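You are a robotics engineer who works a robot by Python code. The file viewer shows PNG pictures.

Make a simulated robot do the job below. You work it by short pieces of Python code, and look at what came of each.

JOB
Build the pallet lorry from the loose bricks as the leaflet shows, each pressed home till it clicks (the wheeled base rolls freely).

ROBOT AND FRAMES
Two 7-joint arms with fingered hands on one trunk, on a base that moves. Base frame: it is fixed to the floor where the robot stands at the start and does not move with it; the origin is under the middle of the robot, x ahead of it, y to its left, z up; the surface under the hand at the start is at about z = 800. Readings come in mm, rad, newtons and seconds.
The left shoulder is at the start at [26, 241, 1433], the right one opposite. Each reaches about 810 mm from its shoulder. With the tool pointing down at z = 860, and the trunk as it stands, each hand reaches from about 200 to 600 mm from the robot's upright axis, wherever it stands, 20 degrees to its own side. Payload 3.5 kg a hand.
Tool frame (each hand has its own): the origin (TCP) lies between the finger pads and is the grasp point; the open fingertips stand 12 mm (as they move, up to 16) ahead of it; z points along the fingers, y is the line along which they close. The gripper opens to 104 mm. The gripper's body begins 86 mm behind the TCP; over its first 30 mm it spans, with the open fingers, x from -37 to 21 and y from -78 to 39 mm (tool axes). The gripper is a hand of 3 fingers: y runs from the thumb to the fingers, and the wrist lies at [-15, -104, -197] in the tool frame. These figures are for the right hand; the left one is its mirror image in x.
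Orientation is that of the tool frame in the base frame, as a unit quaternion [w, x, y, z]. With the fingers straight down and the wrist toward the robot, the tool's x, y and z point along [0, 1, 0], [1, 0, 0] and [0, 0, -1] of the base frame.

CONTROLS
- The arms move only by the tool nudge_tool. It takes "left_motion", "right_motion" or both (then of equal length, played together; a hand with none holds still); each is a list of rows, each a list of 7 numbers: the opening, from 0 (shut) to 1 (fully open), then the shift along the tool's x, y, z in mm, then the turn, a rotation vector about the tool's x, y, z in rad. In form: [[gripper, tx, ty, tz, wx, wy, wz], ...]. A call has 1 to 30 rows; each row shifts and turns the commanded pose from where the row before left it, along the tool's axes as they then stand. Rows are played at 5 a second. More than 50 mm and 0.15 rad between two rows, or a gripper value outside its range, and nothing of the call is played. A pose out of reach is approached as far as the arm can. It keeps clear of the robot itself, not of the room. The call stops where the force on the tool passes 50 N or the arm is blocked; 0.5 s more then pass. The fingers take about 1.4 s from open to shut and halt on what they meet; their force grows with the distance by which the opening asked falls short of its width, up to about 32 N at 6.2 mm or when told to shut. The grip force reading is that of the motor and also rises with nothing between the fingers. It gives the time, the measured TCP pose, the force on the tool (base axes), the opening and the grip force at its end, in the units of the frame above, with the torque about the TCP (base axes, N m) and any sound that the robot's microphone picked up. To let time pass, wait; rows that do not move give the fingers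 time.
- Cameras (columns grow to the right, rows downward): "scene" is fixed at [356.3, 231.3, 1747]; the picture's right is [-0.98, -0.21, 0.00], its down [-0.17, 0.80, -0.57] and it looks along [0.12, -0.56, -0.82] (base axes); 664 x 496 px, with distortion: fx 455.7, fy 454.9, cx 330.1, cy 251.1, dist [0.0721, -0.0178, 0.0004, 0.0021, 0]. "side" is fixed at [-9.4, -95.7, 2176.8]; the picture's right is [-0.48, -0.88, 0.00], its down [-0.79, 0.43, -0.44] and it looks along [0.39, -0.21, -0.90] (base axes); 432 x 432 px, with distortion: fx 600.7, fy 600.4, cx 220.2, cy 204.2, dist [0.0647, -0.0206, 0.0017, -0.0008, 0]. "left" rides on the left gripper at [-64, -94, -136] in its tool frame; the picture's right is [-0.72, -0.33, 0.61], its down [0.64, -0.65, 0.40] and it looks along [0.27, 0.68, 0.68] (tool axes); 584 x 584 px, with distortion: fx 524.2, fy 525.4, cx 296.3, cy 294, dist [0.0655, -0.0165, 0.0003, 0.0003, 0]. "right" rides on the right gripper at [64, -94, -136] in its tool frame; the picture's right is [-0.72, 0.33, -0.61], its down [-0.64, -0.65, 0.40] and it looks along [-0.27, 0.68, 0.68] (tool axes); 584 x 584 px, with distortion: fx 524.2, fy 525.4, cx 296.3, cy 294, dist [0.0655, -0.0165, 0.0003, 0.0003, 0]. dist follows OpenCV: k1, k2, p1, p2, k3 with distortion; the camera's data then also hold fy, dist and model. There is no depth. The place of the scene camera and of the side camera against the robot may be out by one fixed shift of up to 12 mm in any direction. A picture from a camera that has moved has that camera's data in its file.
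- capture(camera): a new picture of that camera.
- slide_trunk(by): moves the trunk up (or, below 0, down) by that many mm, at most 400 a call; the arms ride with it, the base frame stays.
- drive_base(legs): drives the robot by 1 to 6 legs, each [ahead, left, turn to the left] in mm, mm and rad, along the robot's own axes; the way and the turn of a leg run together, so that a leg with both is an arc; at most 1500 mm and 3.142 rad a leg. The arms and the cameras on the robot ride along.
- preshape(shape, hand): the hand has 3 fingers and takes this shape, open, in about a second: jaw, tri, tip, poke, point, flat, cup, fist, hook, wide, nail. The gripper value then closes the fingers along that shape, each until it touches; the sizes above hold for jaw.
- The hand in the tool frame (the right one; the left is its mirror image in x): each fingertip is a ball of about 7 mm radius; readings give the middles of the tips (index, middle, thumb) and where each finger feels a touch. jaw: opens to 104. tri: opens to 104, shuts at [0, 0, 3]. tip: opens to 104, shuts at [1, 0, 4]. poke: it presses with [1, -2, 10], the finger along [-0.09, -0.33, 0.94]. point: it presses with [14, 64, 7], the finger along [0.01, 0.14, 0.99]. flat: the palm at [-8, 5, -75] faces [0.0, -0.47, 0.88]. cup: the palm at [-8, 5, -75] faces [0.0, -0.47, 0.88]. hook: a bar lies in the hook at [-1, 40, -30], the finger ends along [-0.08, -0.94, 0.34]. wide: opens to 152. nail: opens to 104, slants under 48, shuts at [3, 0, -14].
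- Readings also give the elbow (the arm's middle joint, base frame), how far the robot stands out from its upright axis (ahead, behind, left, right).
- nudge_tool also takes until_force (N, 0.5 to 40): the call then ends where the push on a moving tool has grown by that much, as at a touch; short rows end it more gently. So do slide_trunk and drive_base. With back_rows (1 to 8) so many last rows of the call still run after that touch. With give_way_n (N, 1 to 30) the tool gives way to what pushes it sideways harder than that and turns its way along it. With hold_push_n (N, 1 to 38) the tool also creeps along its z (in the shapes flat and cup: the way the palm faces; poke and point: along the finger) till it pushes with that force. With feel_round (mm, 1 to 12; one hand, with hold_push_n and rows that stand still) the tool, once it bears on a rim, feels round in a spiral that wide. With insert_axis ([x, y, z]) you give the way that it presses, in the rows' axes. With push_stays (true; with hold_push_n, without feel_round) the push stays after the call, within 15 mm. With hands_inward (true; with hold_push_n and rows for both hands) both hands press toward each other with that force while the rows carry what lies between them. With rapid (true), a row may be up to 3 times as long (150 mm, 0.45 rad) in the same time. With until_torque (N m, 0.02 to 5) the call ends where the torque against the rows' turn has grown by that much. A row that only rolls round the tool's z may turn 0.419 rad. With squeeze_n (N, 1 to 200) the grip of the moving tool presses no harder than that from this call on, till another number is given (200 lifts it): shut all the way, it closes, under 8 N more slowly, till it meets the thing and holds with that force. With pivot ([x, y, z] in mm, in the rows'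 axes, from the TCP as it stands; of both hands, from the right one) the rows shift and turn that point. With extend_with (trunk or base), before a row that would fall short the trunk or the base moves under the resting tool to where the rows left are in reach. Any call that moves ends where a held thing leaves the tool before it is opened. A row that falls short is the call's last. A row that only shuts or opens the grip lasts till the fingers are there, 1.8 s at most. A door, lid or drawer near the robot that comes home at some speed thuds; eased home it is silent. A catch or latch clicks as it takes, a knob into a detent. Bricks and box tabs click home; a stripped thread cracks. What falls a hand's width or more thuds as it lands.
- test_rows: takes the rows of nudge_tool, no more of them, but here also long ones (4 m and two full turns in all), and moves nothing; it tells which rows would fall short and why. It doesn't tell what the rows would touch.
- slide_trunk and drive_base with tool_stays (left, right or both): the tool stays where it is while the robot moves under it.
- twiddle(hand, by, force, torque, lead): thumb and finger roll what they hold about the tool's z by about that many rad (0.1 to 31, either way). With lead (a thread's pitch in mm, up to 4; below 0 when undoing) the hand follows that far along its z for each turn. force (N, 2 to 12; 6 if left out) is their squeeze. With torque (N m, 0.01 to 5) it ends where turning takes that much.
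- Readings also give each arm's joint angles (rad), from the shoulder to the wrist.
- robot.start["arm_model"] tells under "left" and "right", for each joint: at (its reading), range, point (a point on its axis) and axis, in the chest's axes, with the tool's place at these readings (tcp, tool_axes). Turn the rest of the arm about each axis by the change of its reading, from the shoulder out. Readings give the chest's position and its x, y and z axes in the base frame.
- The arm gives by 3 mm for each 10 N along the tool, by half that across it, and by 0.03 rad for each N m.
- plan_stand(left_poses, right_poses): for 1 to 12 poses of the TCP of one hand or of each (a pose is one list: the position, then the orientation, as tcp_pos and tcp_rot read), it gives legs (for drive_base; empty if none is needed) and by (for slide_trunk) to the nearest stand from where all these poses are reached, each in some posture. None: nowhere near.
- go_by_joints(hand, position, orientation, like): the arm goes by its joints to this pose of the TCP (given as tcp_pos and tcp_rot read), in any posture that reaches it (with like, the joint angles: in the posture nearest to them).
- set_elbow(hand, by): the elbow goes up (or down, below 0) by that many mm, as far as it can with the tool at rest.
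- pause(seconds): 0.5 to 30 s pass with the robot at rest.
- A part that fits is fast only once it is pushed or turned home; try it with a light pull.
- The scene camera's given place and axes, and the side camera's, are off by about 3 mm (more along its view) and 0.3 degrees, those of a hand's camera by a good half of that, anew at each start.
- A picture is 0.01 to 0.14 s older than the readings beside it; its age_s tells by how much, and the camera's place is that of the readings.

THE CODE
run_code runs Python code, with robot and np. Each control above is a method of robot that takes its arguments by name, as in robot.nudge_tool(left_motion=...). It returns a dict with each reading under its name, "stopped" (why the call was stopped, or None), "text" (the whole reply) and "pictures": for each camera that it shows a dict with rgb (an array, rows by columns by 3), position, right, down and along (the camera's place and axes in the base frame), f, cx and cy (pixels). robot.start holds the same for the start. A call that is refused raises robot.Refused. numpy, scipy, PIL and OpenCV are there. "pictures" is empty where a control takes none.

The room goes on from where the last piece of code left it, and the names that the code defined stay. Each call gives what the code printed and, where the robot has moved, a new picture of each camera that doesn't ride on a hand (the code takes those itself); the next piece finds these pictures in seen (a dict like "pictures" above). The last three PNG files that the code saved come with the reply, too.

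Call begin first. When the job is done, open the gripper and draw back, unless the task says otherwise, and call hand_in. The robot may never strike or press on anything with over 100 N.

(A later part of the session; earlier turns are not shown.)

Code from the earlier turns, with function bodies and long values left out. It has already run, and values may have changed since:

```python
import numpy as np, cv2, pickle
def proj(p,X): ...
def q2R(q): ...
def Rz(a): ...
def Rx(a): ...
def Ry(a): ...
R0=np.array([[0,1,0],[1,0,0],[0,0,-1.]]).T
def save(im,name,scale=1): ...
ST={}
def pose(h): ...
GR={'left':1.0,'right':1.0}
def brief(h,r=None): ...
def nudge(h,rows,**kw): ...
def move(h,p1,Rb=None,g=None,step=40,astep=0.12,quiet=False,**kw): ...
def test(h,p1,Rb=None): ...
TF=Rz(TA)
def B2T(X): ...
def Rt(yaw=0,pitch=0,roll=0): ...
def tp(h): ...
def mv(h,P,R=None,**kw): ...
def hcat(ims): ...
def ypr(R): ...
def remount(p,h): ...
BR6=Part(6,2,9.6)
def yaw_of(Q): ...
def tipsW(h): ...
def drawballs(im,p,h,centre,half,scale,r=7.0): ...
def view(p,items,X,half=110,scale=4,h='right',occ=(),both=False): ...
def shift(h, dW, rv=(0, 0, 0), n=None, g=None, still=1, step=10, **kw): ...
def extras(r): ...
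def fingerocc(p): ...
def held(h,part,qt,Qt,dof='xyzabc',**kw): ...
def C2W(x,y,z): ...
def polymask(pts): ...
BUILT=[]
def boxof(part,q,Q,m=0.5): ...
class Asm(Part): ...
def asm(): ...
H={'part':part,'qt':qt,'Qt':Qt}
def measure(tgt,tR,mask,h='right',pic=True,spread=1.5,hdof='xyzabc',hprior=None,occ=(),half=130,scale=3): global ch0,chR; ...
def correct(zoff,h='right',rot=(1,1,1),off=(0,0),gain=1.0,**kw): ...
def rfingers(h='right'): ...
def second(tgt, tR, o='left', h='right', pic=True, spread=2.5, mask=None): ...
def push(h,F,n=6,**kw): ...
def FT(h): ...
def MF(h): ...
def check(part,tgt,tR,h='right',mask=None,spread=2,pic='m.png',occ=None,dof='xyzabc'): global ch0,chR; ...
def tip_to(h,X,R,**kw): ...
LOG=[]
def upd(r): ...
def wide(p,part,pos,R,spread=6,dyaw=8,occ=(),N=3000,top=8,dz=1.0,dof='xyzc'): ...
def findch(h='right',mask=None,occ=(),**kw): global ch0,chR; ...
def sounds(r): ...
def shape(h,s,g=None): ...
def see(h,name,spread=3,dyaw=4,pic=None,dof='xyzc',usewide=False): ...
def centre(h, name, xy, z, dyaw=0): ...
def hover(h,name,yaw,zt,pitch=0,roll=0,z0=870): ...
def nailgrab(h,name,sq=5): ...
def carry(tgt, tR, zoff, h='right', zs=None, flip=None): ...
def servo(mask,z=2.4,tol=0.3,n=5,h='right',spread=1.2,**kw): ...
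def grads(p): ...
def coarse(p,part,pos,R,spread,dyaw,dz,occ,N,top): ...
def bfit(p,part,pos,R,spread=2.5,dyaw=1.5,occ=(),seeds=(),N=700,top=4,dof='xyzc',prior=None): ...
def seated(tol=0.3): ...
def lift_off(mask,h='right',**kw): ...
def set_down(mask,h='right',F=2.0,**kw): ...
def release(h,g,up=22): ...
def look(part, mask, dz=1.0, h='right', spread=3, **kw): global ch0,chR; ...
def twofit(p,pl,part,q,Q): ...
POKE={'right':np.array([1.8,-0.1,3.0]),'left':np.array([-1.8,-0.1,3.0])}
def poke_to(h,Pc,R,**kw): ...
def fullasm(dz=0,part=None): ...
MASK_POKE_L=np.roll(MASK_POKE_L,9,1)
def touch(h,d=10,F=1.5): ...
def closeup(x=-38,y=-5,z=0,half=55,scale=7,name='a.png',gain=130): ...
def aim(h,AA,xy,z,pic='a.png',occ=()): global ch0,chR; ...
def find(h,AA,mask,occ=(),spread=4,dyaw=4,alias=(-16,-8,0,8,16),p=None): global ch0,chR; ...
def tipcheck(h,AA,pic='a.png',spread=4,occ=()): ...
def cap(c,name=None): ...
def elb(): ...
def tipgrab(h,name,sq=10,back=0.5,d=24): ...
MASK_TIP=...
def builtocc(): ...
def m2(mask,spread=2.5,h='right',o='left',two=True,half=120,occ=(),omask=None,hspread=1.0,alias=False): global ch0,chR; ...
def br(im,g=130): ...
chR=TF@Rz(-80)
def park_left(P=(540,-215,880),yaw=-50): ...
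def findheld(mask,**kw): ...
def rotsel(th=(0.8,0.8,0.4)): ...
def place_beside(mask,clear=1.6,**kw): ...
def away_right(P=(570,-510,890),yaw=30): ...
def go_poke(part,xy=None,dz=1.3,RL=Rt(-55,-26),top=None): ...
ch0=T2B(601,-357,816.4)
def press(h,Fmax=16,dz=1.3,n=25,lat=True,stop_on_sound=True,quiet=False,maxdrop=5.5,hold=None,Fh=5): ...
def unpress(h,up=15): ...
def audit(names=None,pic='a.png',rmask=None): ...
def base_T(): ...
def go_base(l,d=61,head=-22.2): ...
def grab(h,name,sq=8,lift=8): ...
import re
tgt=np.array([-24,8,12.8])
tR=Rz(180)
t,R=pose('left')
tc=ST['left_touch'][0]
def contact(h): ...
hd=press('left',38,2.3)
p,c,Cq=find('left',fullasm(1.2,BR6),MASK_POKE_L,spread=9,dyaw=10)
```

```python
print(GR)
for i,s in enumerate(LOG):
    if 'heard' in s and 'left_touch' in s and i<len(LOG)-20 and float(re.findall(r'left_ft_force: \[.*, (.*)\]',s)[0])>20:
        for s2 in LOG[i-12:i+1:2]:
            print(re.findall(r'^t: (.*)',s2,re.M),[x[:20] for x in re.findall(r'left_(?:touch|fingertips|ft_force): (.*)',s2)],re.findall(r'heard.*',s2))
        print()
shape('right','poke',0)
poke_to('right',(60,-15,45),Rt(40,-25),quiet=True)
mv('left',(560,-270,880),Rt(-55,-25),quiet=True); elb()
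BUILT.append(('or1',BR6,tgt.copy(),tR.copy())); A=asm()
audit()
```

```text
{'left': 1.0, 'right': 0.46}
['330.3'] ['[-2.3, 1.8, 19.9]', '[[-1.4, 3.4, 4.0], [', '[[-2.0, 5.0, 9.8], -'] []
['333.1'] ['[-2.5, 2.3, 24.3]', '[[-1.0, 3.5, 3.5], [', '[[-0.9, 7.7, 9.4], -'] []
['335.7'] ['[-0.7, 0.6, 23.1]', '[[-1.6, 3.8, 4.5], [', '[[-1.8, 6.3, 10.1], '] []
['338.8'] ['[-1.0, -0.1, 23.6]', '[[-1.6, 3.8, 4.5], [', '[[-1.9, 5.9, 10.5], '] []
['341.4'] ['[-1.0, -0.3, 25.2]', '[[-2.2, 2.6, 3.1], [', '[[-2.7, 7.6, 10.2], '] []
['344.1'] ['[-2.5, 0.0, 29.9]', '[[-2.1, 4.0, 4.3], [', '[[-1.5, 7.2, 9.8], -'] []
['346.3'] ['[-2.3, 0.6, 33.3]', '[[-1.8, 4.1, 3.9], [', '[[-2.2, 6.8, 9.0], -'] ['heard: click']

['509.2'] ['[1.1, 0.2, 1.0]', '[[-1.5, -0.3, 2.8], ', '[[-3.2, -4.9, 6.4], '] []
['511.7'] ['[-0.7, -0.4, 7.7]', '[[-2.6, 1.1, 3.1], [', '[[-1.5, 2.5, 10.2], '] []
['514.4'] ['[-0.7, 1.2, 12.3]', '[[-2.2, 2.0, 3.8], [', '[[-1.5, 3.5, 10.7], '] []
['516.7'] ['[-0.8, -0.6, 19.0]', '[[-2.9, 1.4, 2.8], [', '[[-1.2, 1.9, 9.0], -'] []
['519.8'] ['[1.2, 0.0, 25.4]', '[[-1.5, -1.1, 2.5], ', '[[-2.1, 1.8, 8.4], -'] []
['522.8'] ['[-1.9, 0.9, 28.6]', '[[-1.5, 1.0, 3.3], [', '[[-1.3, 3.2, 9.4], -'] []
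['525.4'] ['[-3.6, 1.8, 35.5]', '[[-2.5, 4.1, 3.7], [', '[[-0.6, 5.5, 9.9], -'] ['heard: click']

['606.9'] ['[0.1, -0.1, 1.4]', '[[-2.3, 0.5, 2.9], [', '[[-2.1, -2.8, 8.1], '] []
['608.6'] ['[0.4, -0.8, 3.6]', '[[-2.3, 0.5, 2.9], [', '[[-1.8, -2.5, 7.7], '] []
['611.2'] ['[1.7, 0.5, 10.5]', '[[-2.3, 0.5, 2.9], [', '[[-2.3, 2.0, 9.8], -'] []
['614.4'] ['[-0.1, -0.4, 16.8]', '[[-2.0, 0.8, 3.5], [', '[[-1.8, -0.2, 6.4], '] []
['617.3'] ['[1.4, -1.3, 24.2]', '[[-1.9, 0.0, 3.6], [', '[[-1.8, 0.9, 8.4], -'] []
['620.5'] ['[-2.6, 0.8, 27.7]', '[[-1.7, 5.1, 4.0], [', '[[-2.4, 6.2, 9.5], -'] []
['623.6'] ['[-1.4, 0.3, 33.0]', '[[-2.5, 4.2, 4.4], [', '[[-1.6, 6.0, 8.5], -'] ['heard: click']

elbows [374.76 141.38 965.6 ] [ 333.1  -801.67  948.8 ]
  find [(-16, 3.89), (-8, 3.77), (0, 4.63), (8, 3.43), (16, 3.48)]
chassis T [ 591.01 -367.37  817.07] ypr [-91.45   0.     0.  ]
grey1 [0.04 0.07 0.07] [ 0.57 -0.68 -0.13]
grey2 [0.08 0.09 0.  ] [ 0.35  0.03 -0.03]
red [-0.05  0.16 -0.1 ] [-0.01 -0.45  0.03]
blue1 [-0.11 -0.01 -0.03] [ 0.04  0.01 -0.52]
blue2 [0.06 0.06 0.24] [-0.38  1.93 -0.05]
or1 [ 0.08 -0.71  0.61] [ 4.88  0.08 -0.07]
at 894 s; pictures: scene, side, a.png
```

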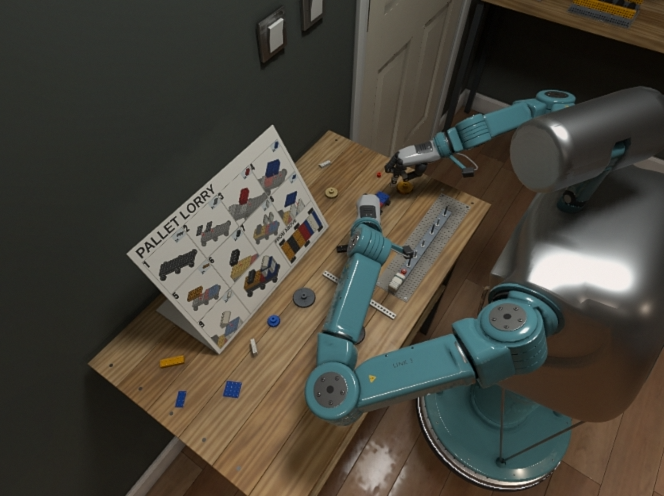

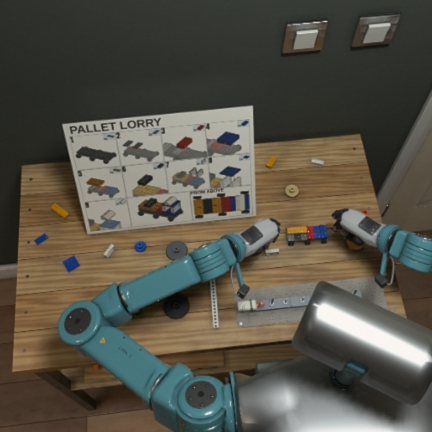

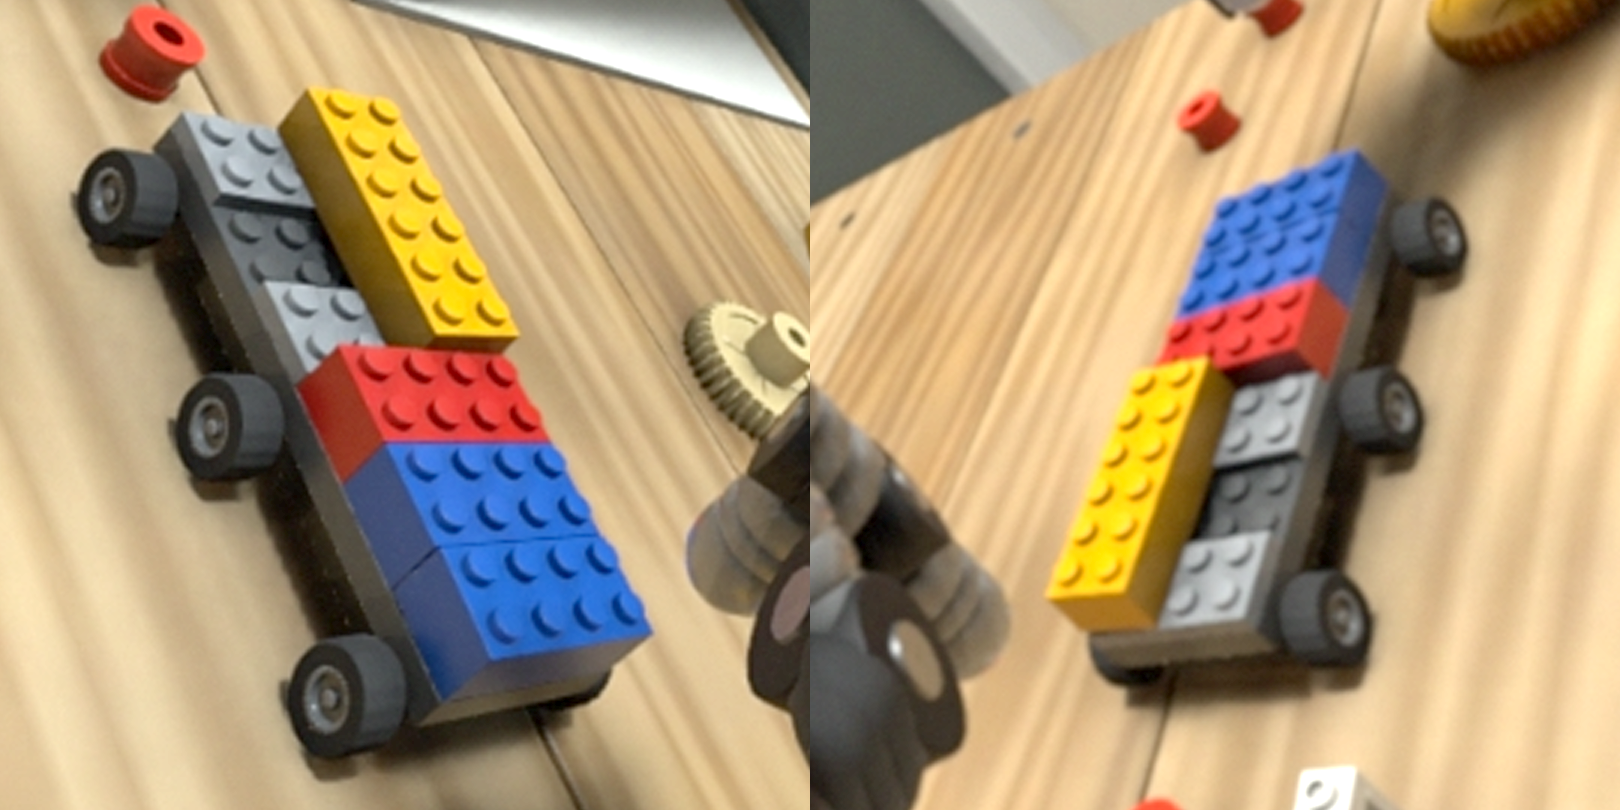

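```python
for i,s in enumerate(LOG):
    if 'heard' in s:
        print(i,re.findall(r'^t: (.*)',s,re.M),'L',re.findall(r'left_ft_force: (.*)',s),'R',re.findall(r'right_ft_force: (.*)',s),re.findall(r'heard.*',s))
i0=[i for i,s in enumerate(LOG) if 'pop' in s][0]
for s2 in LOG[i0-14:]:
    t=float(re.findall(r'^t: (.*)',s2,re.M)[0])
    if t>771: break
    print(t,[x[:20] for x in re.findall(r'left_ft_force: (.*)',s2)],[x[:20] for x in re.findall(r'right_(?:fingertips|ft_force): (.*)',s2)],B2T(np.array(eval(re.findall(r'right_tcp_pos: (.*)',s2)[0]))),re.findall(r'heard.*',s2))
pr=cap('right'); pl=cap('left'); ims=[]
for p in (pr,pl):
    u,v=proj(p,C2W(32,-4,8)).astype(int); ims.append(cv2.resize(br(p['rgb'],150)[v-55:v+55,u-55:u+55],None,fx=7,fy=7,interpolation=cv2.INTER_CUBIC))
save(hcat(ims),'a.png')
```

```text
79 ['346.3'] L ['[-2.3, 0.6, 33.3]'] R ['[1.3, -1.2, 5.4]'] ['heard: click']
214 ['525.4'] L ['[-3.6, 1.8, 35.5]'] R ['[-0.6, -0.2, -0.3]'] ['heard: click']
293 ['623.6'] L ['[-1.4, 0.3, 33.0]'] R ['[-0.2, 0.3, -0.4]'] ['heard: click']
364 ['717.4'] L ['[-0.2, 0.2, 5.7]'] R ['[-5.1, 1.1, 10.8]'] ['heard: click, pop']
388 ['747.0'] L ['[0.8, 2.8, 5.3]'] R ['[-6.7, -0.7, 30.6]'] ['heard: click']
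389 ['748.4'] L ['[0.6, 2.5, 3.9]'] R ['[-3.5, 0.3, 26.6]'] ['heard: pop, click']
477 ['879.9'] L ['[-1.7, 0.5, 17.5]'] R ['[-0.7, 0.2, -0.3]'] ['heard: pop']
699.6 ['[-2.8, 1.6, 5.5]'] ['[-0.9, -1.5, 15.8]', '[[1.4, -0.9, 3.6], ['] [ 609.92 -403.89  835.3 ] []
700.8 ['[0.0, 3.3, 4.6]'] ['[-3.3, -1.6, 19.4]', '[[3.1, 1.1, 2.8], [-'] [ 607.51 -404.33  834.2 ] []
702.0 ['[-1.0, 3.2, 4.5]'] ['[-2.7, -2.7, 21.2]', '[[2.0, 2.0, 3.6], [-'] [ 606.54 -406.46  834.5 ] []
703.4 ['[-0.6, 2.2, 3.8]'] ['[-3.8, -2.4, 24.2]', '[[2.3, 2.3, 3.2], [-'] [ 606.78 -406.79  834.5 ] []
704.9 ['[-1.6, 1.5, 5.6]'] ['[-0.6, -1.3, 24.4]', '[[1.9, -0.2, 2.9], ['] [ 607.81 -405.61  833.9 ] []
706.3 ['[-0.5, 0.8, 5.6]'] ['[-2.7, -0.7, 27.9]', '[[2.5, 1.5, 2.4], [-'] [ 607.35 -405.26  834.3 ] []
707.5 ['[0.0, 0.7, 6.3]'] ['[-1.5, -0.5, 30.1]', '[[1.9, 1.1, 2.8], [-'] [ 608.15 -405.91  834.1 ] []
708.6 ['[-0.2, 0.8, 5.7]'] ['[-0.7, -0.7, 34.1]', '[[1.6, 0.2, 2.7], [-'] [ 607.72 -405.11  834.1 ] []
709.7 ['[0.0, 1.2, 4.9]'] ['[-3.6, -0.7, 36.1]', '[[2.2, 0.1, 2.7], [-'] [ 607.26 -406.38  835.2 ] []
710.9 ['[1.1, 0.9, 5.0]'] ['[-4.5, -0.3, 39.8]', '[[1.6, 2.1, 2.6], [-'] [ 606.96 -406.17  834.9 ] []
712.3 ['[-0.9, 1.4, 3.7]'] ['[-2.0, 0.0, 33.9]', '[[3.1, 3.3, 4.4], [-'] [ 606.54 -406.46  834.6 ] []
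713.6 ['[-1.3, -0.3, 4.7]'] ['[2.5, 0.0, 27.3]', '[[2.1, 1.7, 3.5], [-'] [ 608.3  -405.74  834.5 ] []
714.6 ['[-1.2, -0.8, 4.8]'] ['[3.1, 1.1, 21.4]', '[[1.9, 0.5, 3.3], [-'] [ 608.72 -405.46  834.8 ] []
715.9 ['[-0.5, -0.5, 5.0]'] ['[1.2, 0.5, 16.3]', '[[4.4, -4.6, 1.0], ['] [ 607.68 -405.56  834.7 ] []
717.4 ['[-0.2, 0.2, 5.7]'] ['[-5.1, 1.1, 10.8]', '[[2.5, -3.0, 2.6], ['] [ 604.91 -405.39  835.6 ] ['heard: click, pop']
718.5 ['[0.4, 0.8, 6.0]'] ['[-4.4, 0.2, 5.3]', '[[2.5, -0.5, 2.1], ['] [ 604.73 -406.    835.1 ] []
720.0 ['[-1.4, 1.0, 5.7]'] ['[1.6, 0.1, 2.5]', '[[1.0, 5.3, 3.7], [-'] [ 607.06 -406.14  834.8 ] []
721.4 ['[-0.6, -1.4, 4.5]'] ['[2.5, 1.3, 2.4]', '[[3.1, -2.6, 1.6], ['] [ 607.7  -405.87  834.8 ] []
722.6 ['[-1.0, -4.3, 3.5]'] ['[3.5, 4.3, 1.7]', '[[2.1, -7.2, -0.1], '] [ 607.65 -404.16  836.  ] []
723.5 ['[-0.3, -4.5, 4.3]'] ['[4.6, 5.2, 1.4]', '[[4.3, -6.9, 0.1], ['] [ 608.  -403.7  836. ] []
724.4 ['[-0.3, -4.2, 4.5]'] ['[2.6, 3.4, 0.7]', '[[4.0, -7.4, -1.0], '] [ 606.61 -403.73  835.7 ] []
725.7 ['[1.8, -1.1, 6.1]'] ['[0.2, 0.9, 1.6]', '[[6.0, -8.9, -1.3], '] [ 607.38 -404.28  836.7 ] []
727.1 ['[-1.2, 0.1, 4.6]'] ['[0.4, 0.0, 0.1]', '[[3.1, -0.9, 3.1], ['] [ 607.25 -405.3   839.7 ] []
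728.1 ['[-0.8, 0.7, 5.1]'] ['[0.3, -0.3, -0.2]', '[[2.4, -0.2, 4.0], ['] [ 606.59 -405.25  842.9 ] []
728.7 ['[-1.3, 1.0, 4.5]'] ['[0.1, -0.1, 1.1]', '[[2.4, -0.2, 4.0], ['] [ 609.24 -397.47  840.7 ] []
731.4 ['[-0.6, 0.5, 1.0]'] ['[0.9, 0.0, 1.0]', '[[2.6, 0.5, 3.4], [-'] [ 608.25 -399.28  835.4 ] []
732.0 ['[-0.2, -0.3, 0.1]'] ['[0.6, -0.1, 0.5]', '[[2.6, 0.5, 3.4], [-'] [ 608.31 -399.15  835.4 ] []
733.1 ['[0.0, 0.4, 3.3]'] ['[-0.3, -0.3, -0.5]', '[[2.6, 0.5, 3.4], [-'] [ 608.21 -399.18  835.4 ] []
734.2 ['[0.6, 0.3, 3.4]'] ['[-1.2, 0.1, 5.7]', '[[2.6, 0.5, 3.4], [-'] [ 608.31 -399.68  835.2 ] []
735.4 ['[0.3, -0.3, 5.8]'] ['[-0.1, 0.4, 4.6]', '[[2.6, 0.5, 3.4], [-'] [ 608.4  -399.65  835.3 ] []
736.6 ['[-0.6, -0.7, 4.8]'] ['[1.4, 0.1, 7.6]', '[[1.4, -0.1, 2.9], ['] [ 608.08 -399.13  834.2 ] []
738.1 ['[0.4, 0.6, 4.8]'] ['[-2.5, 0.0, 11.8]', '[[2.5, 0.7, 3.0], [-'] [ 607.57 -397.61  834.2 ] []
739.8 ['[-0.2, 1.4, 4.4]'] ['[-1.3, -0.2, 15.2]', '[[1.6, 1.6, 3.3], [-'] [ 607.26 -398.17  834.2 ] []
741.4 ['[0.6, -0.7, 5.6]'] ['[-1.1, 0.9, 13.6]', '[[1.6, 1.2, 2.8], [-'] [ 607.72 -397.98  834.1 ] []
742.5 ['[-0.5, -0.1, 5.2]'] ['[-2.0, -0.7, 18.1]', '[[1.6, 1.2, 2.8], [-'] [ 607.89 -397.59  834.1 ] []
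743.6 ['[1.5, -0.2, 5.9]'] ['[-0.8, -0.1, 22.6]', '[[1.6, 1.2, 2.8], [-'] [ 607.56 -398.37  834.3 ] []
744.7 ['[1.6, 0.6, 5.7]'] ['[-5.2, 0.0, 24.5]', '[[1.7, 1.8, 4.1], [-'] [ 605.53 -397.9   832.8 ] []
745.9 ['[1.0, 2.5, 6.0]'] ['[-5.3, -0.8, 27.4]', '[[2.7, 4.0, 4.2], [-'] [ 605.43 -398.7   832.  ] []
747.0 ['[0.8, 2.8, 5.3]'] ['[-6.7, -0.7, 30.6]', '[[2.7, 4.0, 4.2], [-'] [ 605.63 -398.94  831.9 ] ['heard: click']
748.4 ['[0.6, 2.5, 3.9]'] ['[-3.5, 0.3, 26.6]', '[[2.7, 4.0, 4.2], [-'] [ 604.63 -398.6   832.  ] ['heard: pop, click']
749.3 ['[-1.2, 1.1, 5.0]'] ['[-2.7, -1.2, 19.8]', '[[0.9, 4.1, 3.7], [-'] [ 604.35 -399.25  832.  ] []
750.8 ['[-1.1, 0.6, 4.7]'] ['[-0.3, -0.4, 16.8]', '[[1.7, 3.0, 3.8], [-'] [ 605.42 -400.    832.7 ] []
751.8 ['[-0.6, 0.4, 6.4]'] ['[0.6, -0.5, 12.9]', '[[1.7, 3.0, 3.8], [-'] [ 605.19 -399.98  832.8 ] []
752.9 ['[0.0, 0.9, 6.0]'] ['[0.7, -1.0, 9.2]', '[[1.7, 3.0, 3.8], [-'] [ 605.29 -399.95  832.9 ] []
753.8 ['[-0.7, 0.4, 3.6]'] ['[0.7, -0.3, 9.7]', '[[1.7, 3.0, 3.8], [-'] [ 605.25 -399.85  832.9 ] []
754.9 ['[0.0, 0.5, 2.5]'] ['[0.4, -0.4, 8.5]', '[[1.7, 3.0, 3.8], [-'] [ 605.25 -399.85  832.9 ] []
756.4 ['[-1.1, 0.3, 0.8]'] ['[-0.4, -0.5, 10.0]', '[[1.7, 3.0, 3.8], [-'] [ 605.02 -399.84  832.8 ] []
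757.7 ['[-0.4, 0.6, 0.3]'] ['[-0.5, 0.2, 10.6]', '[[2.1, 4.3, 4.1], [-'] [ 604.99 -399.74  832.8 ] []
759.2 ['[0.4, -0.2, 0.0]'] ['[-0.4, 0.4, 8.7]', '[[2.0, 3.3, 4.1], [-'] [ 605.13 -399.58  832.8 ] []
760.0 ['[0.4, -0.9, -0.4]'] ['[0.5, 0.0, 9.2]', '[[2.0, 3.3, 4.1], [-'] [ 605.13 -399.58  832.8 ] []
761.1 ['[0.9, -0.7, -0.2]'] ['[0.4, -0.8, 4.1]', '[[2.0, 3.3, 4.1], [-'] [ 605.33 -400.58  833.1 ] []
762.0 ['[-0.2, 0.1, -0.2]'] ['[-0.3, -0.8, 3.4]', '[[2.0, 3.3, 4.1], [-'] [ 605.33 -400.58  833.2 ] []
763.0 ['[-0.5, 0.4, 0.2]'] ['[0.9, 0.6, 2.0]', '[[2.0, 3.3, 4.1], [-'] [ 605.95 -399.46  834.6 ] []
764.1 ['[0.4, -0.4, 0.3]'] ['[0.3, 0.2, 0.3]', '[[2.0, 3.3, 4.1], [-'] [ 605.99 -399.55  835.  ] []
765.6 ['[0.3, 0.0, 0.4]'] ['[-0.1, -0.4, 0.1]', '[[2.0, 1.7, 3.9], [-'] [ 606.26 -400.74  835.5 ] []
766.6 ['[0.1, -0.7, 0.3]'] ['[-0.6, -0.1, -0.5]', '[[1.7, -0.2, 3.2], ['] [ 606.9  -400.47  836.6 ] []
767.8 ['[-0.1, 0.4, 0.2]'] ['[-0.2, 0.4, 0.7]', '[[2.5, -0.7, 3.3], ['] [ 605.81 -400.17  855.3 ] []
768.9 ['[-0.5, -0.4, -0.8]'] ['[-0.1, 0.3, 0.7]', '[[2.5, -0.7, 3.3], ['] [ 605.51 -399.96  855.6 ] []
770.0 ['[0.1, 0.6, 0.8]'] ['[0.1, 1.1, 0.4]', '[[2.5, -0.7, 3.3], ['] [ 597.67 -434.48  854.6 ] []
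770.9 ['[0.2, -0.4, 1.3]'] ['[0.2, -1.5, -0.7]', '[[2.5, -0.7, 3.3], ['] [ 595.34 -435.65  930.6 ] []
at 894 s; pictures: a.png
```

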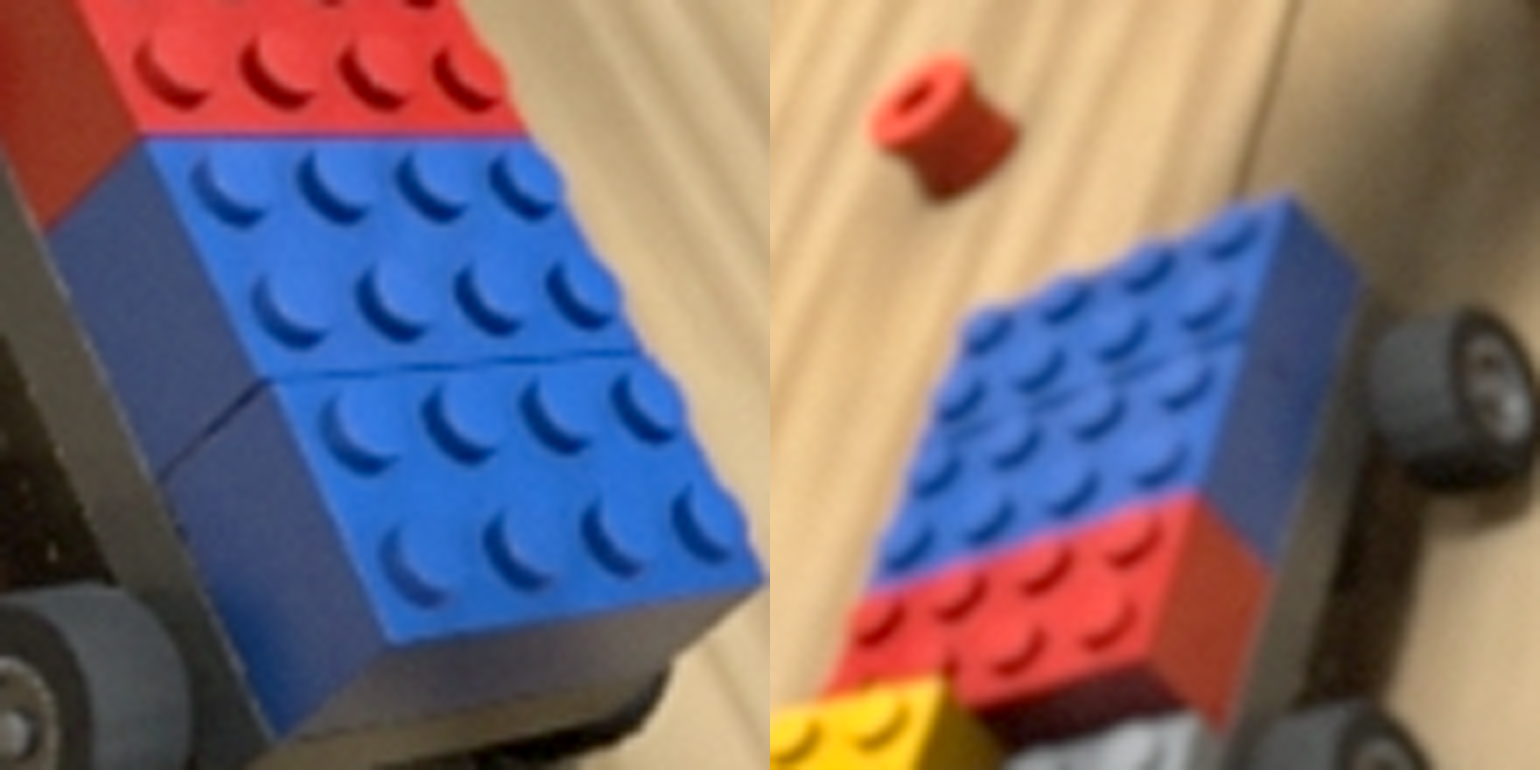

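```python
shift('right',[0,0,25],step=10)
shape('right','tip',0); nudge('right',[[0,0,0,0,0,0,0]]*4,squeeze_n=200); brief('right'); print(ST['right_fingertips'],ST.get('right_touch'))
park_left()
def Rc(yaw=90,pitch=0,roll=0): return chR@Rz(yaw)@Ry(pitch)@Rx(roll)@R0
Rg=Rc(90,0,0); print(ypr(Rg@R0.T))
print(test('right',C2W(36,0,20),Rg))
move('right',C2W(35,0,50),Rg,quiet=True); move('right',C2W(35,0,31),Rg,step=8,quiet=True); elb()
p=cap('right'); pl=cap('left')
save(hcat([cv2.resize(br(p['rgb'])[230:584,120:474],None,fx=2.2,fy=2.2),view(pl,[],C2W(35,0,20),97,4,h='left')[:778]]),'a.png')
```

```text
right t 902.9 pos [ 373.1 -613.4  890.6] F [-0.4, 0.0, -0.7] T [-0.02, 0.01, 0.0] w 0.0 gf 31.5 stop None
[[4.6, -13.3, -3.8], [-8.4, 1.0, -53.2], [-6.2, 11.0, -3.6]] None
[-1.45  0.    0.  ]
every row is in reach
right fingertips at the last pose, as now bent (base frame): [[384.0, -586.0, 840.0], [391.0, -604.0, 890.0], [402.0, -605.0, 841.0]]
elbows [ 395.57  127.19 1012.9 ] [ 444.14 -678.91  959.8 ]
Traceback (most recent call last):
  File "code107", line 10, in <module>
    save(hcat([cv2.resize(br(p['rgb'])[230:584,120:474],None,fx=2.2,fy=2.2),view(pl,[],C2W(35,0,20),97,4,h='left')[:778]]),'a.png')
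                                                                            ~~~~^^^^^^^^^^^^^^^^^^^^^^^^^^^^^^^^^^
  File "code19", line 19, in view
    c=proj(p,X); im=overlay(p,items,scale=scale,half=half,centre=c,both=both,occ=occ)
                    ~~~~~~~^^^^^^^^^^^^^^^^^^^^^^^^^^^^^^^^^^^^^^^^^^^^^^^^^^^^^^^^^^
ValueError: need at least one array to concatenate
at 908 s; pictures: scene, side
```

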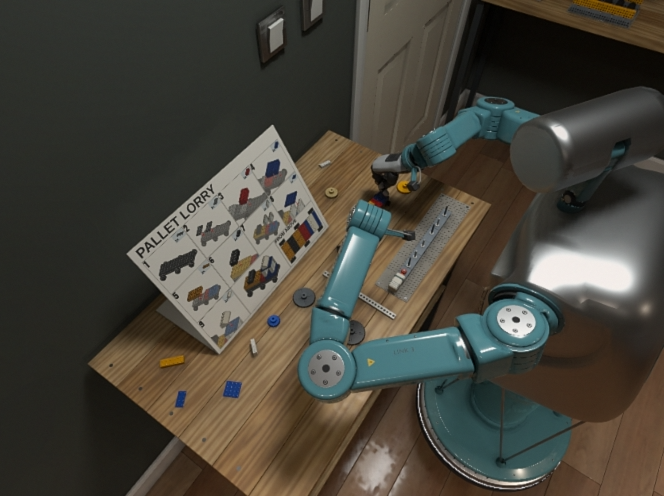

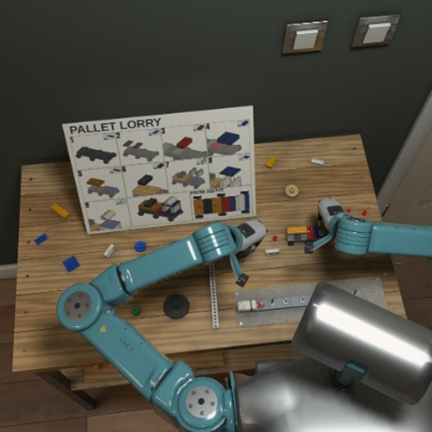

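```python
shift('right',[0,0,8],step=8)
nudge('right',[[0.2,0,0,0,0,0,0]]*3); nudge('right',[[0.03,0,0,0,0,0,0]]*5); brief('right'); print(ST['right_fingertips'],GR)
def crop(p,X,half=80,sc=5,g=140):
    u,v=proj(p,X).astype(int); im=np.pad(br(p['rgb'],g),((half,half),(half,half),(0,0)))
    return cv2.resize(im[v:v+2*half,u:u+2*half],None,fx=sc,fy=sc,interpolation=cv2.INTER_CUBIC)
p,c,Cq=find('right',A,MASK_TIP)
print([chR.T@(w-ch0) for w in tipsW('right')])
pl=cap('left')
save(hcat([crop(p,C2W(35,0,18),130,3),crop(pl,C2W(35,0,18),65,6)]),'a.png')
```

```text
right t 912.2 pos [ 394.9 -594.   853.9] F [0.1, 0.7, 1.5] T [0.0, -0.01, 0.03] w 0.6 gf 0.1 stop None
[[1.4, 8.4, 5.4], [-8.4, -4.4, -47.7], [-0.1, -9.6, 2.3]] {'left': 1.0, 'right': 0.03}
  find [(-16, 3.58), (-8, 3.04), (0, 4.15), (8, 2.95), (16, 3.17)]
chassis T [ 592.55 -365.53  815.96] ypr [-91.52   0.     0.  ]
[array([33.88,  6.84, 32.09]), array([43.61, -5.89, 85.22]), array([ 35.4 , -11.16,  35.21])]
at 912 s; pictures: scene, side, a.png
```

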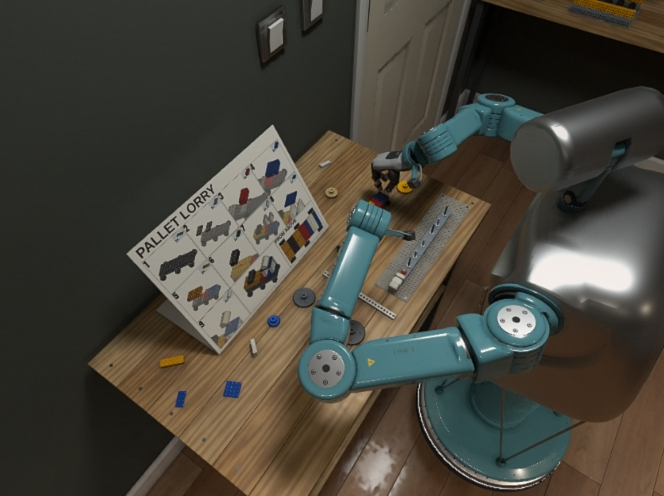

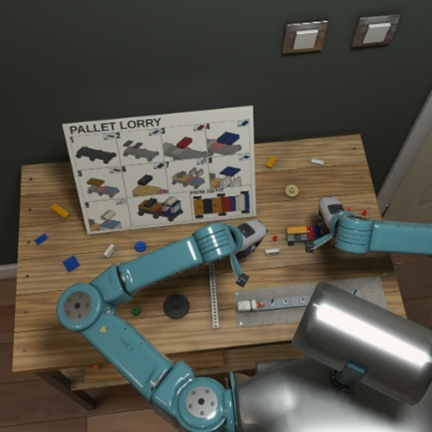

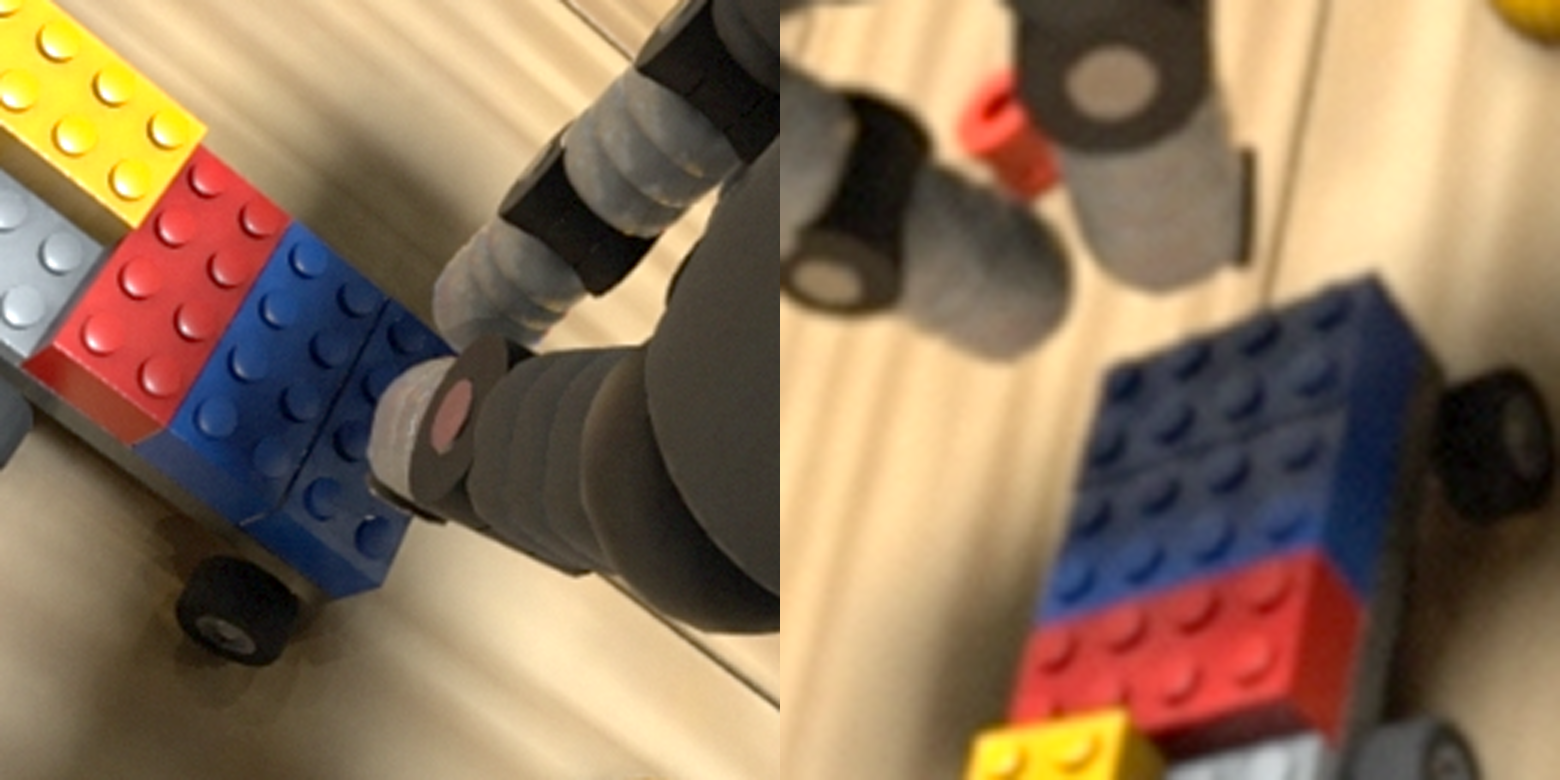

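```python
k=None
for s2 in LOG[330:402]:
    if 'left_touch' in s2:
        m=[x[:18] for x in re.findall(r'left_(?:touch|fingertips|ft_force): (.*)',s2)]
        if m[1]!=k: print(re.findall(r'^t: (.*)',s2,re.M),m,ypr(q2R(eval(re.findall(r'left_tcp_rot: (.*)',s2)[0]))@R0.T)); k=m[1]
print(POKE)
shift('right',[0,0,25],step=10); shape('right','poke'); print(ST['right_fingertips'])
for h,R,P in [('right',Rc(180,-31,0),(36,0,15)),('right',Rc(170,-31,0),(36,0,15)),('left',Rc(0,-31,0),(36,0,15)),('left',Rc(0,-31,0),(-24,8,15)),('left',Rc(15,-31,0),(-24,8,15))]:
    print(h,ypr(R@R0.T),test(h,C2W(*P)-R@POKE[h],R)[:200])
```

```text
['678.0'] ['[0.2, 0.1, 0.6]', '[[-1.7, 2.0, 3.5],', '[[-3.1, -2.3, 6.8]'] [-54.83 -33.07  -0.14]
['678.7'] ['[-0.1, 0.5, 0.8]', '[[-2.4, -0.6, 2.7]', '[[-2.8, -3.1, 6.8]'] [-54.87 -33.08  -0.01]
['681.3'] ['[-0.3, -0.2, 5.0]', '[[-2.1, 0.8, 2.8],', '[[-1.9, 0.3, 8.2],'] [-54.9  -33.09   0.12]
['682.4'] ['[0.5, -1.0, 5.6]', '[[-2.2, -0.2, 2.7]', '[[-2.0, -1.2, 7.1]'] [-54.85 -33.22  -0.03]
['683.1'] ['[1.8, -0.9, 6.6]', '[[-1.4, -1.3, 2.6]', '[[-3.0, -3.7, 6.4]'] [-54.89 -33.23   0.1 ]
['684.1'] ['[-3.0, 0.7, 3.7]', '[[-0.6, 3.7, 3.7],', '[[-0.8, 3.5, 10.1]'] [-54.85 -33.22  -0.03]
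['685.5'] ['[0.6, 0.0, 5.2]', '[[-1.5, -0.6, 3.1]', '[[-1.7, -0.3, 8.6]'] [-54.85 -33.22  -0.03]
['694.3'] ['[-2.8, 0.0, 3.8]', '[[-1.7, 3.4, 3.2],', '[[-1.0, 1.4, 8.6],'] [-54.93 -33.32  -0.13]
['700.8'] ['[0.0, 3.3, 4.6]', '[[-2.0, 2.1, 4.2],', '[[-1.3, 0.8, 8.1],'] [-54.97 -33.33  -0.  ]
['703.4'] ['[-0.6, 2.2, 3.8]', '[[-1.4, 2.6, 3.6],', '[[-0.9, 2.1, 8.2],'] [-54.97 -33.33  -0.  ]
['713.6'] ['[-1.3, -0.3, 4.7]', '[[-1.6, 3.8, 3.6],', '[[-0.5, 2.2, 7.8],'] [-54.99 -33.6    0.09]
['714.6'] ['[-1.2, -0.8, 4.8]', '[[-1.9, 3.1, 3.4],', '[[-0.8, 2.2, 8.1],'] [-54.99 -33.6    0.09]
['718.5'] ['[0.4, 0.8, 6.0]', '[[-1.2, 2.3, 3.9],', '[[-2.0, 2.9, 9.0],'] [-54.9  -33.6    0.18]
['720.0'] ['[-1.4, 1.0, 5.7]', '[[-1.8, 4.4, 4.4],', '[[-1.8, 4.0, 8.9],'] [-55.01 -33.45   0.11]
['722.6'] ['[-1.0, -4.3, 3.5]', '[[-1.6, 4.4, 3.6],', '[[0.0, 7.1, 10.8],'] [-55.08 -33.59   0.  ]
['724.4'] ['[-0.3, -4.2, 4.5]', '[[-2.1, 2.7, 4.0],', '[[-0.5, 5.6, 9.7],'] [-55.12 -33.6    0.13]
['725.7'] ['[1.8, -1.1, 6.1]', '[[-2.3, 2.3, 2.4],', '[[-0.2, 4.5, 8.0],'] [-54.99 -33.6    0.09]
['727.1'] ['[-1.2, 0.1, 4.6]', '[[-1.4, 2.0, 4.2],', '[[-0.8, 4.2, 7.6],'] [-55.1  -33.44   0.02]
['728.1'] ['[-0.8, 0.7, 5.1]', '[[-1.8, 3.2, 5.2],', '[[-0.5, 4.9, 8.0],'] [-55.1  -33.44   0.02]
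['739.8'] ['[-0.2, 1.4, 4.4]', '[[-2.4, 4.1, 4.0],', '[[-1.7, 3.5, 8.4],'] [-55.11 -33.82   0.1 ]
['741.4'] ['[0.6, -0.7, 5.6]', '[[-1.6, 2.9, 4.2],', '[[-1.3, 4.3, 7.4],'] [-55.24 -33.82   0.14]
['750.8'] ['[-1.1, 0.6, 4.7]', '[[-2.0, 3.7, 3.9],', '[[-2.9, 4.5, 9.3],'] [-55.11 -33.82   0.1 ]
['751.8'] ['[-0.6, 0.4, 6.4]', '[[-2.2, 2.7, 3.7],', '[[-2.6, 5.5, 9.3],'] [-55.11 -33.82   0.1 ]
{'right': array([ 1.8, -0.1,  3. ]), 'left': array([-1.8, -0.1,  3. ])}
[[1.7, 3.7, 4.7], [-10.2, -2.9, -45.1], [11.6, -0.1, -38.7]]
right [ 88.48 -31.     0.  ] every row is in reach
right fingertips at the last pose, as now bent (base frame): [[398.0, -590.0, 833.0], [396.0, -624.0, 872.0], [380.0, -610.0, 867.0]]
right [ 78.48 -31.     0.  ] every row is in reach
right fingertips at the last pose, as now bent (base frame): [[398.0, -591.0, 833.0], [391.0, -623.0, 872.0], [378.0, -607.0, 867.0]]
left [-91.52 -31.     0.  ] every row is in reach
left fingertips at the last pose, as now bent (base frame): [[397.0, -595.0, 830.0], [418.0, -575.0, 872.0], [403.0, -571.0, 867.0]]
left [-91.52 -31.     0.  ] every row is in reach
left fingertips at the last pose, as now bent (base frame): [[428.0, -544.0, 830.0], [449.0, -523.0, 872.0], [434.0, -520.0, 867.0]]
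left [-76.52 -31.    -0.  ] every row is in reach
left fingertips at the last pose, as now bent (base frame): [[428.0, -544.0, 830.0], [443.0, -518.0, 872.0], [428.0, -519.0, 867.0]]
at 915 s; pictures: scene, side
```

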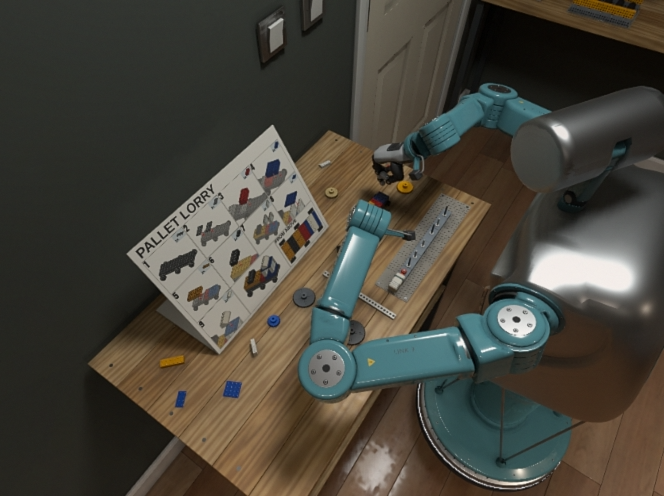

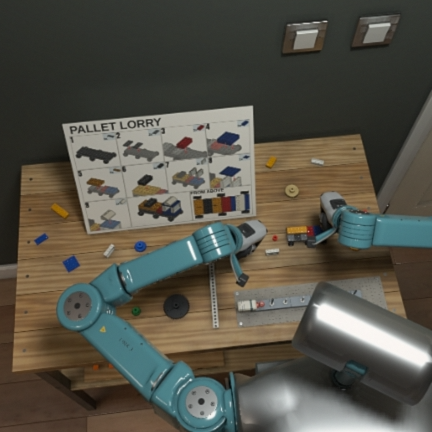

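```python
def press2(h,Fmax=34,dz=4.0,n=9,more=1,hold=None,maxdrop=6):
    heard=[]; z0=tipsW(h)[0][2]; F=np.zeros(3); Fp=0; after=0
    for i in range(n):
        Fc=chR.T@TF@F
        step=min(dz,max(1.2,(Fmax+1.5-F[2])/1.6))
        d=chR@np.array([0,np.clip(Fc[1]/6,-.7,.7) if abs(Fc[1])>1.2 else 0,-step])
        r=shift(h,d,n=3,still=2); F=MF(h); s=sounds(r); heard+=s
        t,R=pose(h); tc=(ST.get(h+'_touch') or [None])[0]; tip=chR.T@(tipsW(h)[0]-ch0)
        print(' t',ST['t'],'F',chR.T@TF@F,'tip',tip,'tool',ST[h+'_fingertips'][0],'contact-tip',None if tc is None else chR.T@(t+R@np.array(tc)-tipsW(h)[0]),s,r['stopped'] or '',MF(hold) if hold else '')
        if r['stopped'] or F[2]>Fmax or any('pop' in x for x in s): break
        if heard:
            if after>=more: break
            after+=1
        if tipsW(h)[0][2]<z0-maxdrop or F[2]<Fp-4 or ST[h+'_fingertips'][0][1]<-4: print('SLIP?'); break
        Fp=F[2]
    return heard
def unpress2(h,up=14):
    F=MF(h)[2]; r=shift(h,[0,0,max(F,0)/1.5+up],step=5,still=1); print('off',h,tp(h),MF(h),sounds(r))
RR=Rc(180,-31,0)
poke_to('right',(38.5,0,60),RR,quiet=True); poke_to('right',(38.5,0,30),RR,step=10,quiet=True); elb()
aim('right',A,(38.5,0),23,pic='b.png'); touch('right'); contact('right')
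```

```text
elbows [ 396.09  131.72 1012.5 ] [ 374.68 -756.94  928.4 ]
  find [(-16, 4.01), (-8, 4.02), (0, 4.56), (8, 3.73), (16, 3.4)]
chassis T [ 593.7  -365.34  816.63] ypr [-91.44   0.     0.  ]
right tip in chassis [38.1  -2.11 29.14] reading [37.93 -3.31 29.25]
touch right [ 593.53 -405.28  836.9 ] [[2.2, -0.8, 9.0], None, None] [] stopped
right tip [37.89 -1.06 18.46] contact [35.98 -1.36 12.38]
at 923 s; pictures: scene, side, b.png
```

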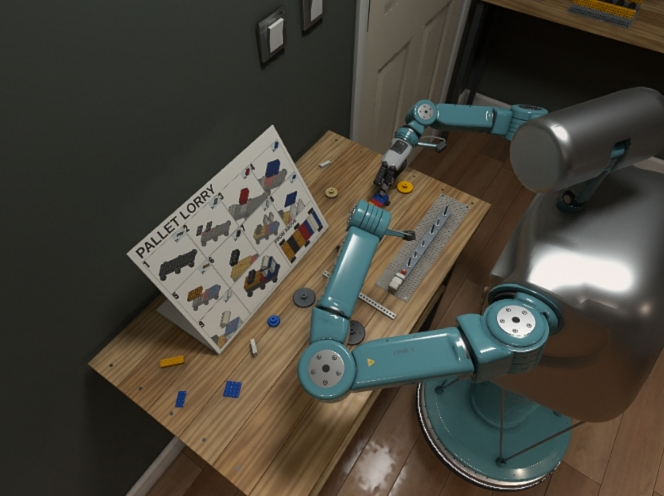

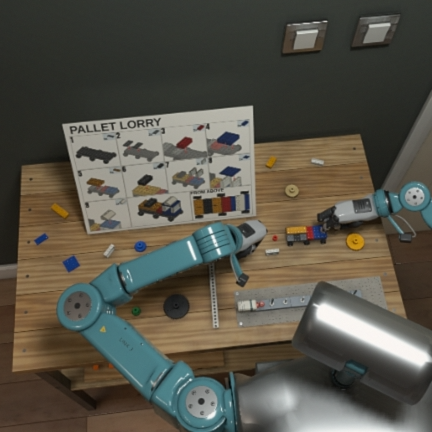

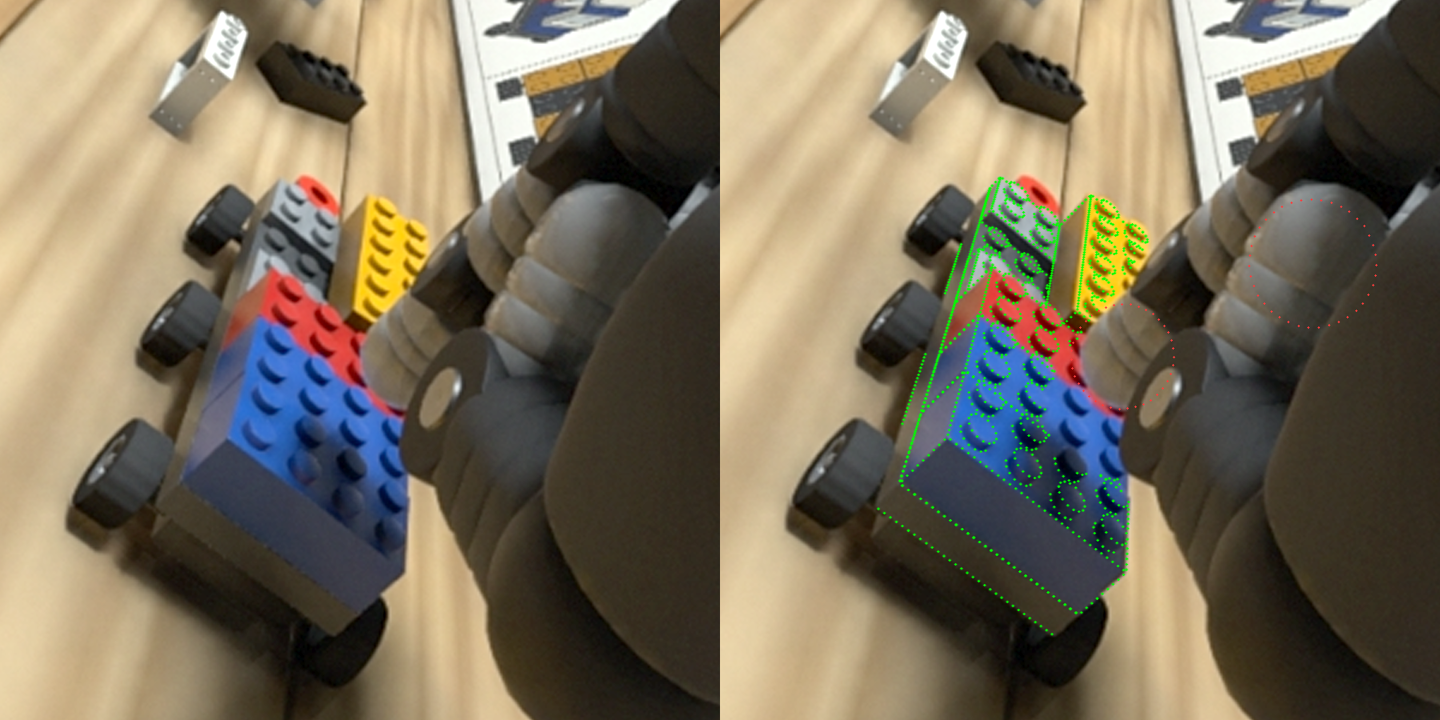

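```python
hd=press2('right',32); 
pl=cap('left'); save(crop(pl,C2W(30,0,12),65,8),'b.png')
unpress2('right',20); print(hd)
mv('left',(560,-270,880),Rt(-55,-25),quiet=True); poke_to('right',(60,-15,45),Rt(50,-25),quiet=True)
audit()
```

```text
t 924.8 F [-0.22 -0.66  5.2 ] tip [36.35 -2.03 14.13] tool [2.2, 1.6, 4.2] contact-tip [-1.55  2.4  -1.98] []  
 t 926.5 F [-0.05 -2.12 11.49] tip [36.87 -2.13 14.75] tool [3.0, 0.8, 3.7] contact-tip [-2.71  2.82 -3.25] []  
 t 928.1 F [-0.25 -3.76 14.94] tip [34.53 -0.6  13.71] tool [1.7, 3.7, 4.5] contact-tip [-3.83  3.   -2.56] []  
 t 929.3 F [-0.38 -2.84 23.05] tip [38.72 -0.75 12.82] tool [1.7, -0.5, 2.6] contact-tip [-5.36  0.81 -3.14] ['heard: click']  
 t 930.6 F [ 0.07 -4.41 26.04] tip [35.2  -3.29 13.03] tool [1.4, 2.7, 4.6] contact-tip [-4.42  0.5  -2.54] []  
off right [ 592.64 -404.68  853.2 ] [ 0.32  0.02 -0.1 ] []
['heard: click']
  find [(-16, 3.58), (-8, 4.01), (0, 3.81), (8, 4.69), (16, 3.43)]
chassis T [ 592.01 -375.85  817.51] ypr [-92.43   0.     0.  ]
grey1 [0.03 0.07 0.1 ] [ 0.57 -0.6   0.  ]
grey2 [0.03 0.06 0.02] [0.38 0.19 0.31]
red [-0.06  0.21 -0.09] [ 0.1  -0.4   0.11]
blue1 [-0.04  0.07 -0.02] [ 0.13 -0.09 -0.21]
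blue2 [-0.07  0.12 -0.05] [ 0.02 -0.02  0.05]
or1 [ 0.06 -0.8   0.72] [5.38 0.07 0.1 ]
at 937 s; pictures: scene, side, b.png, a.png
```

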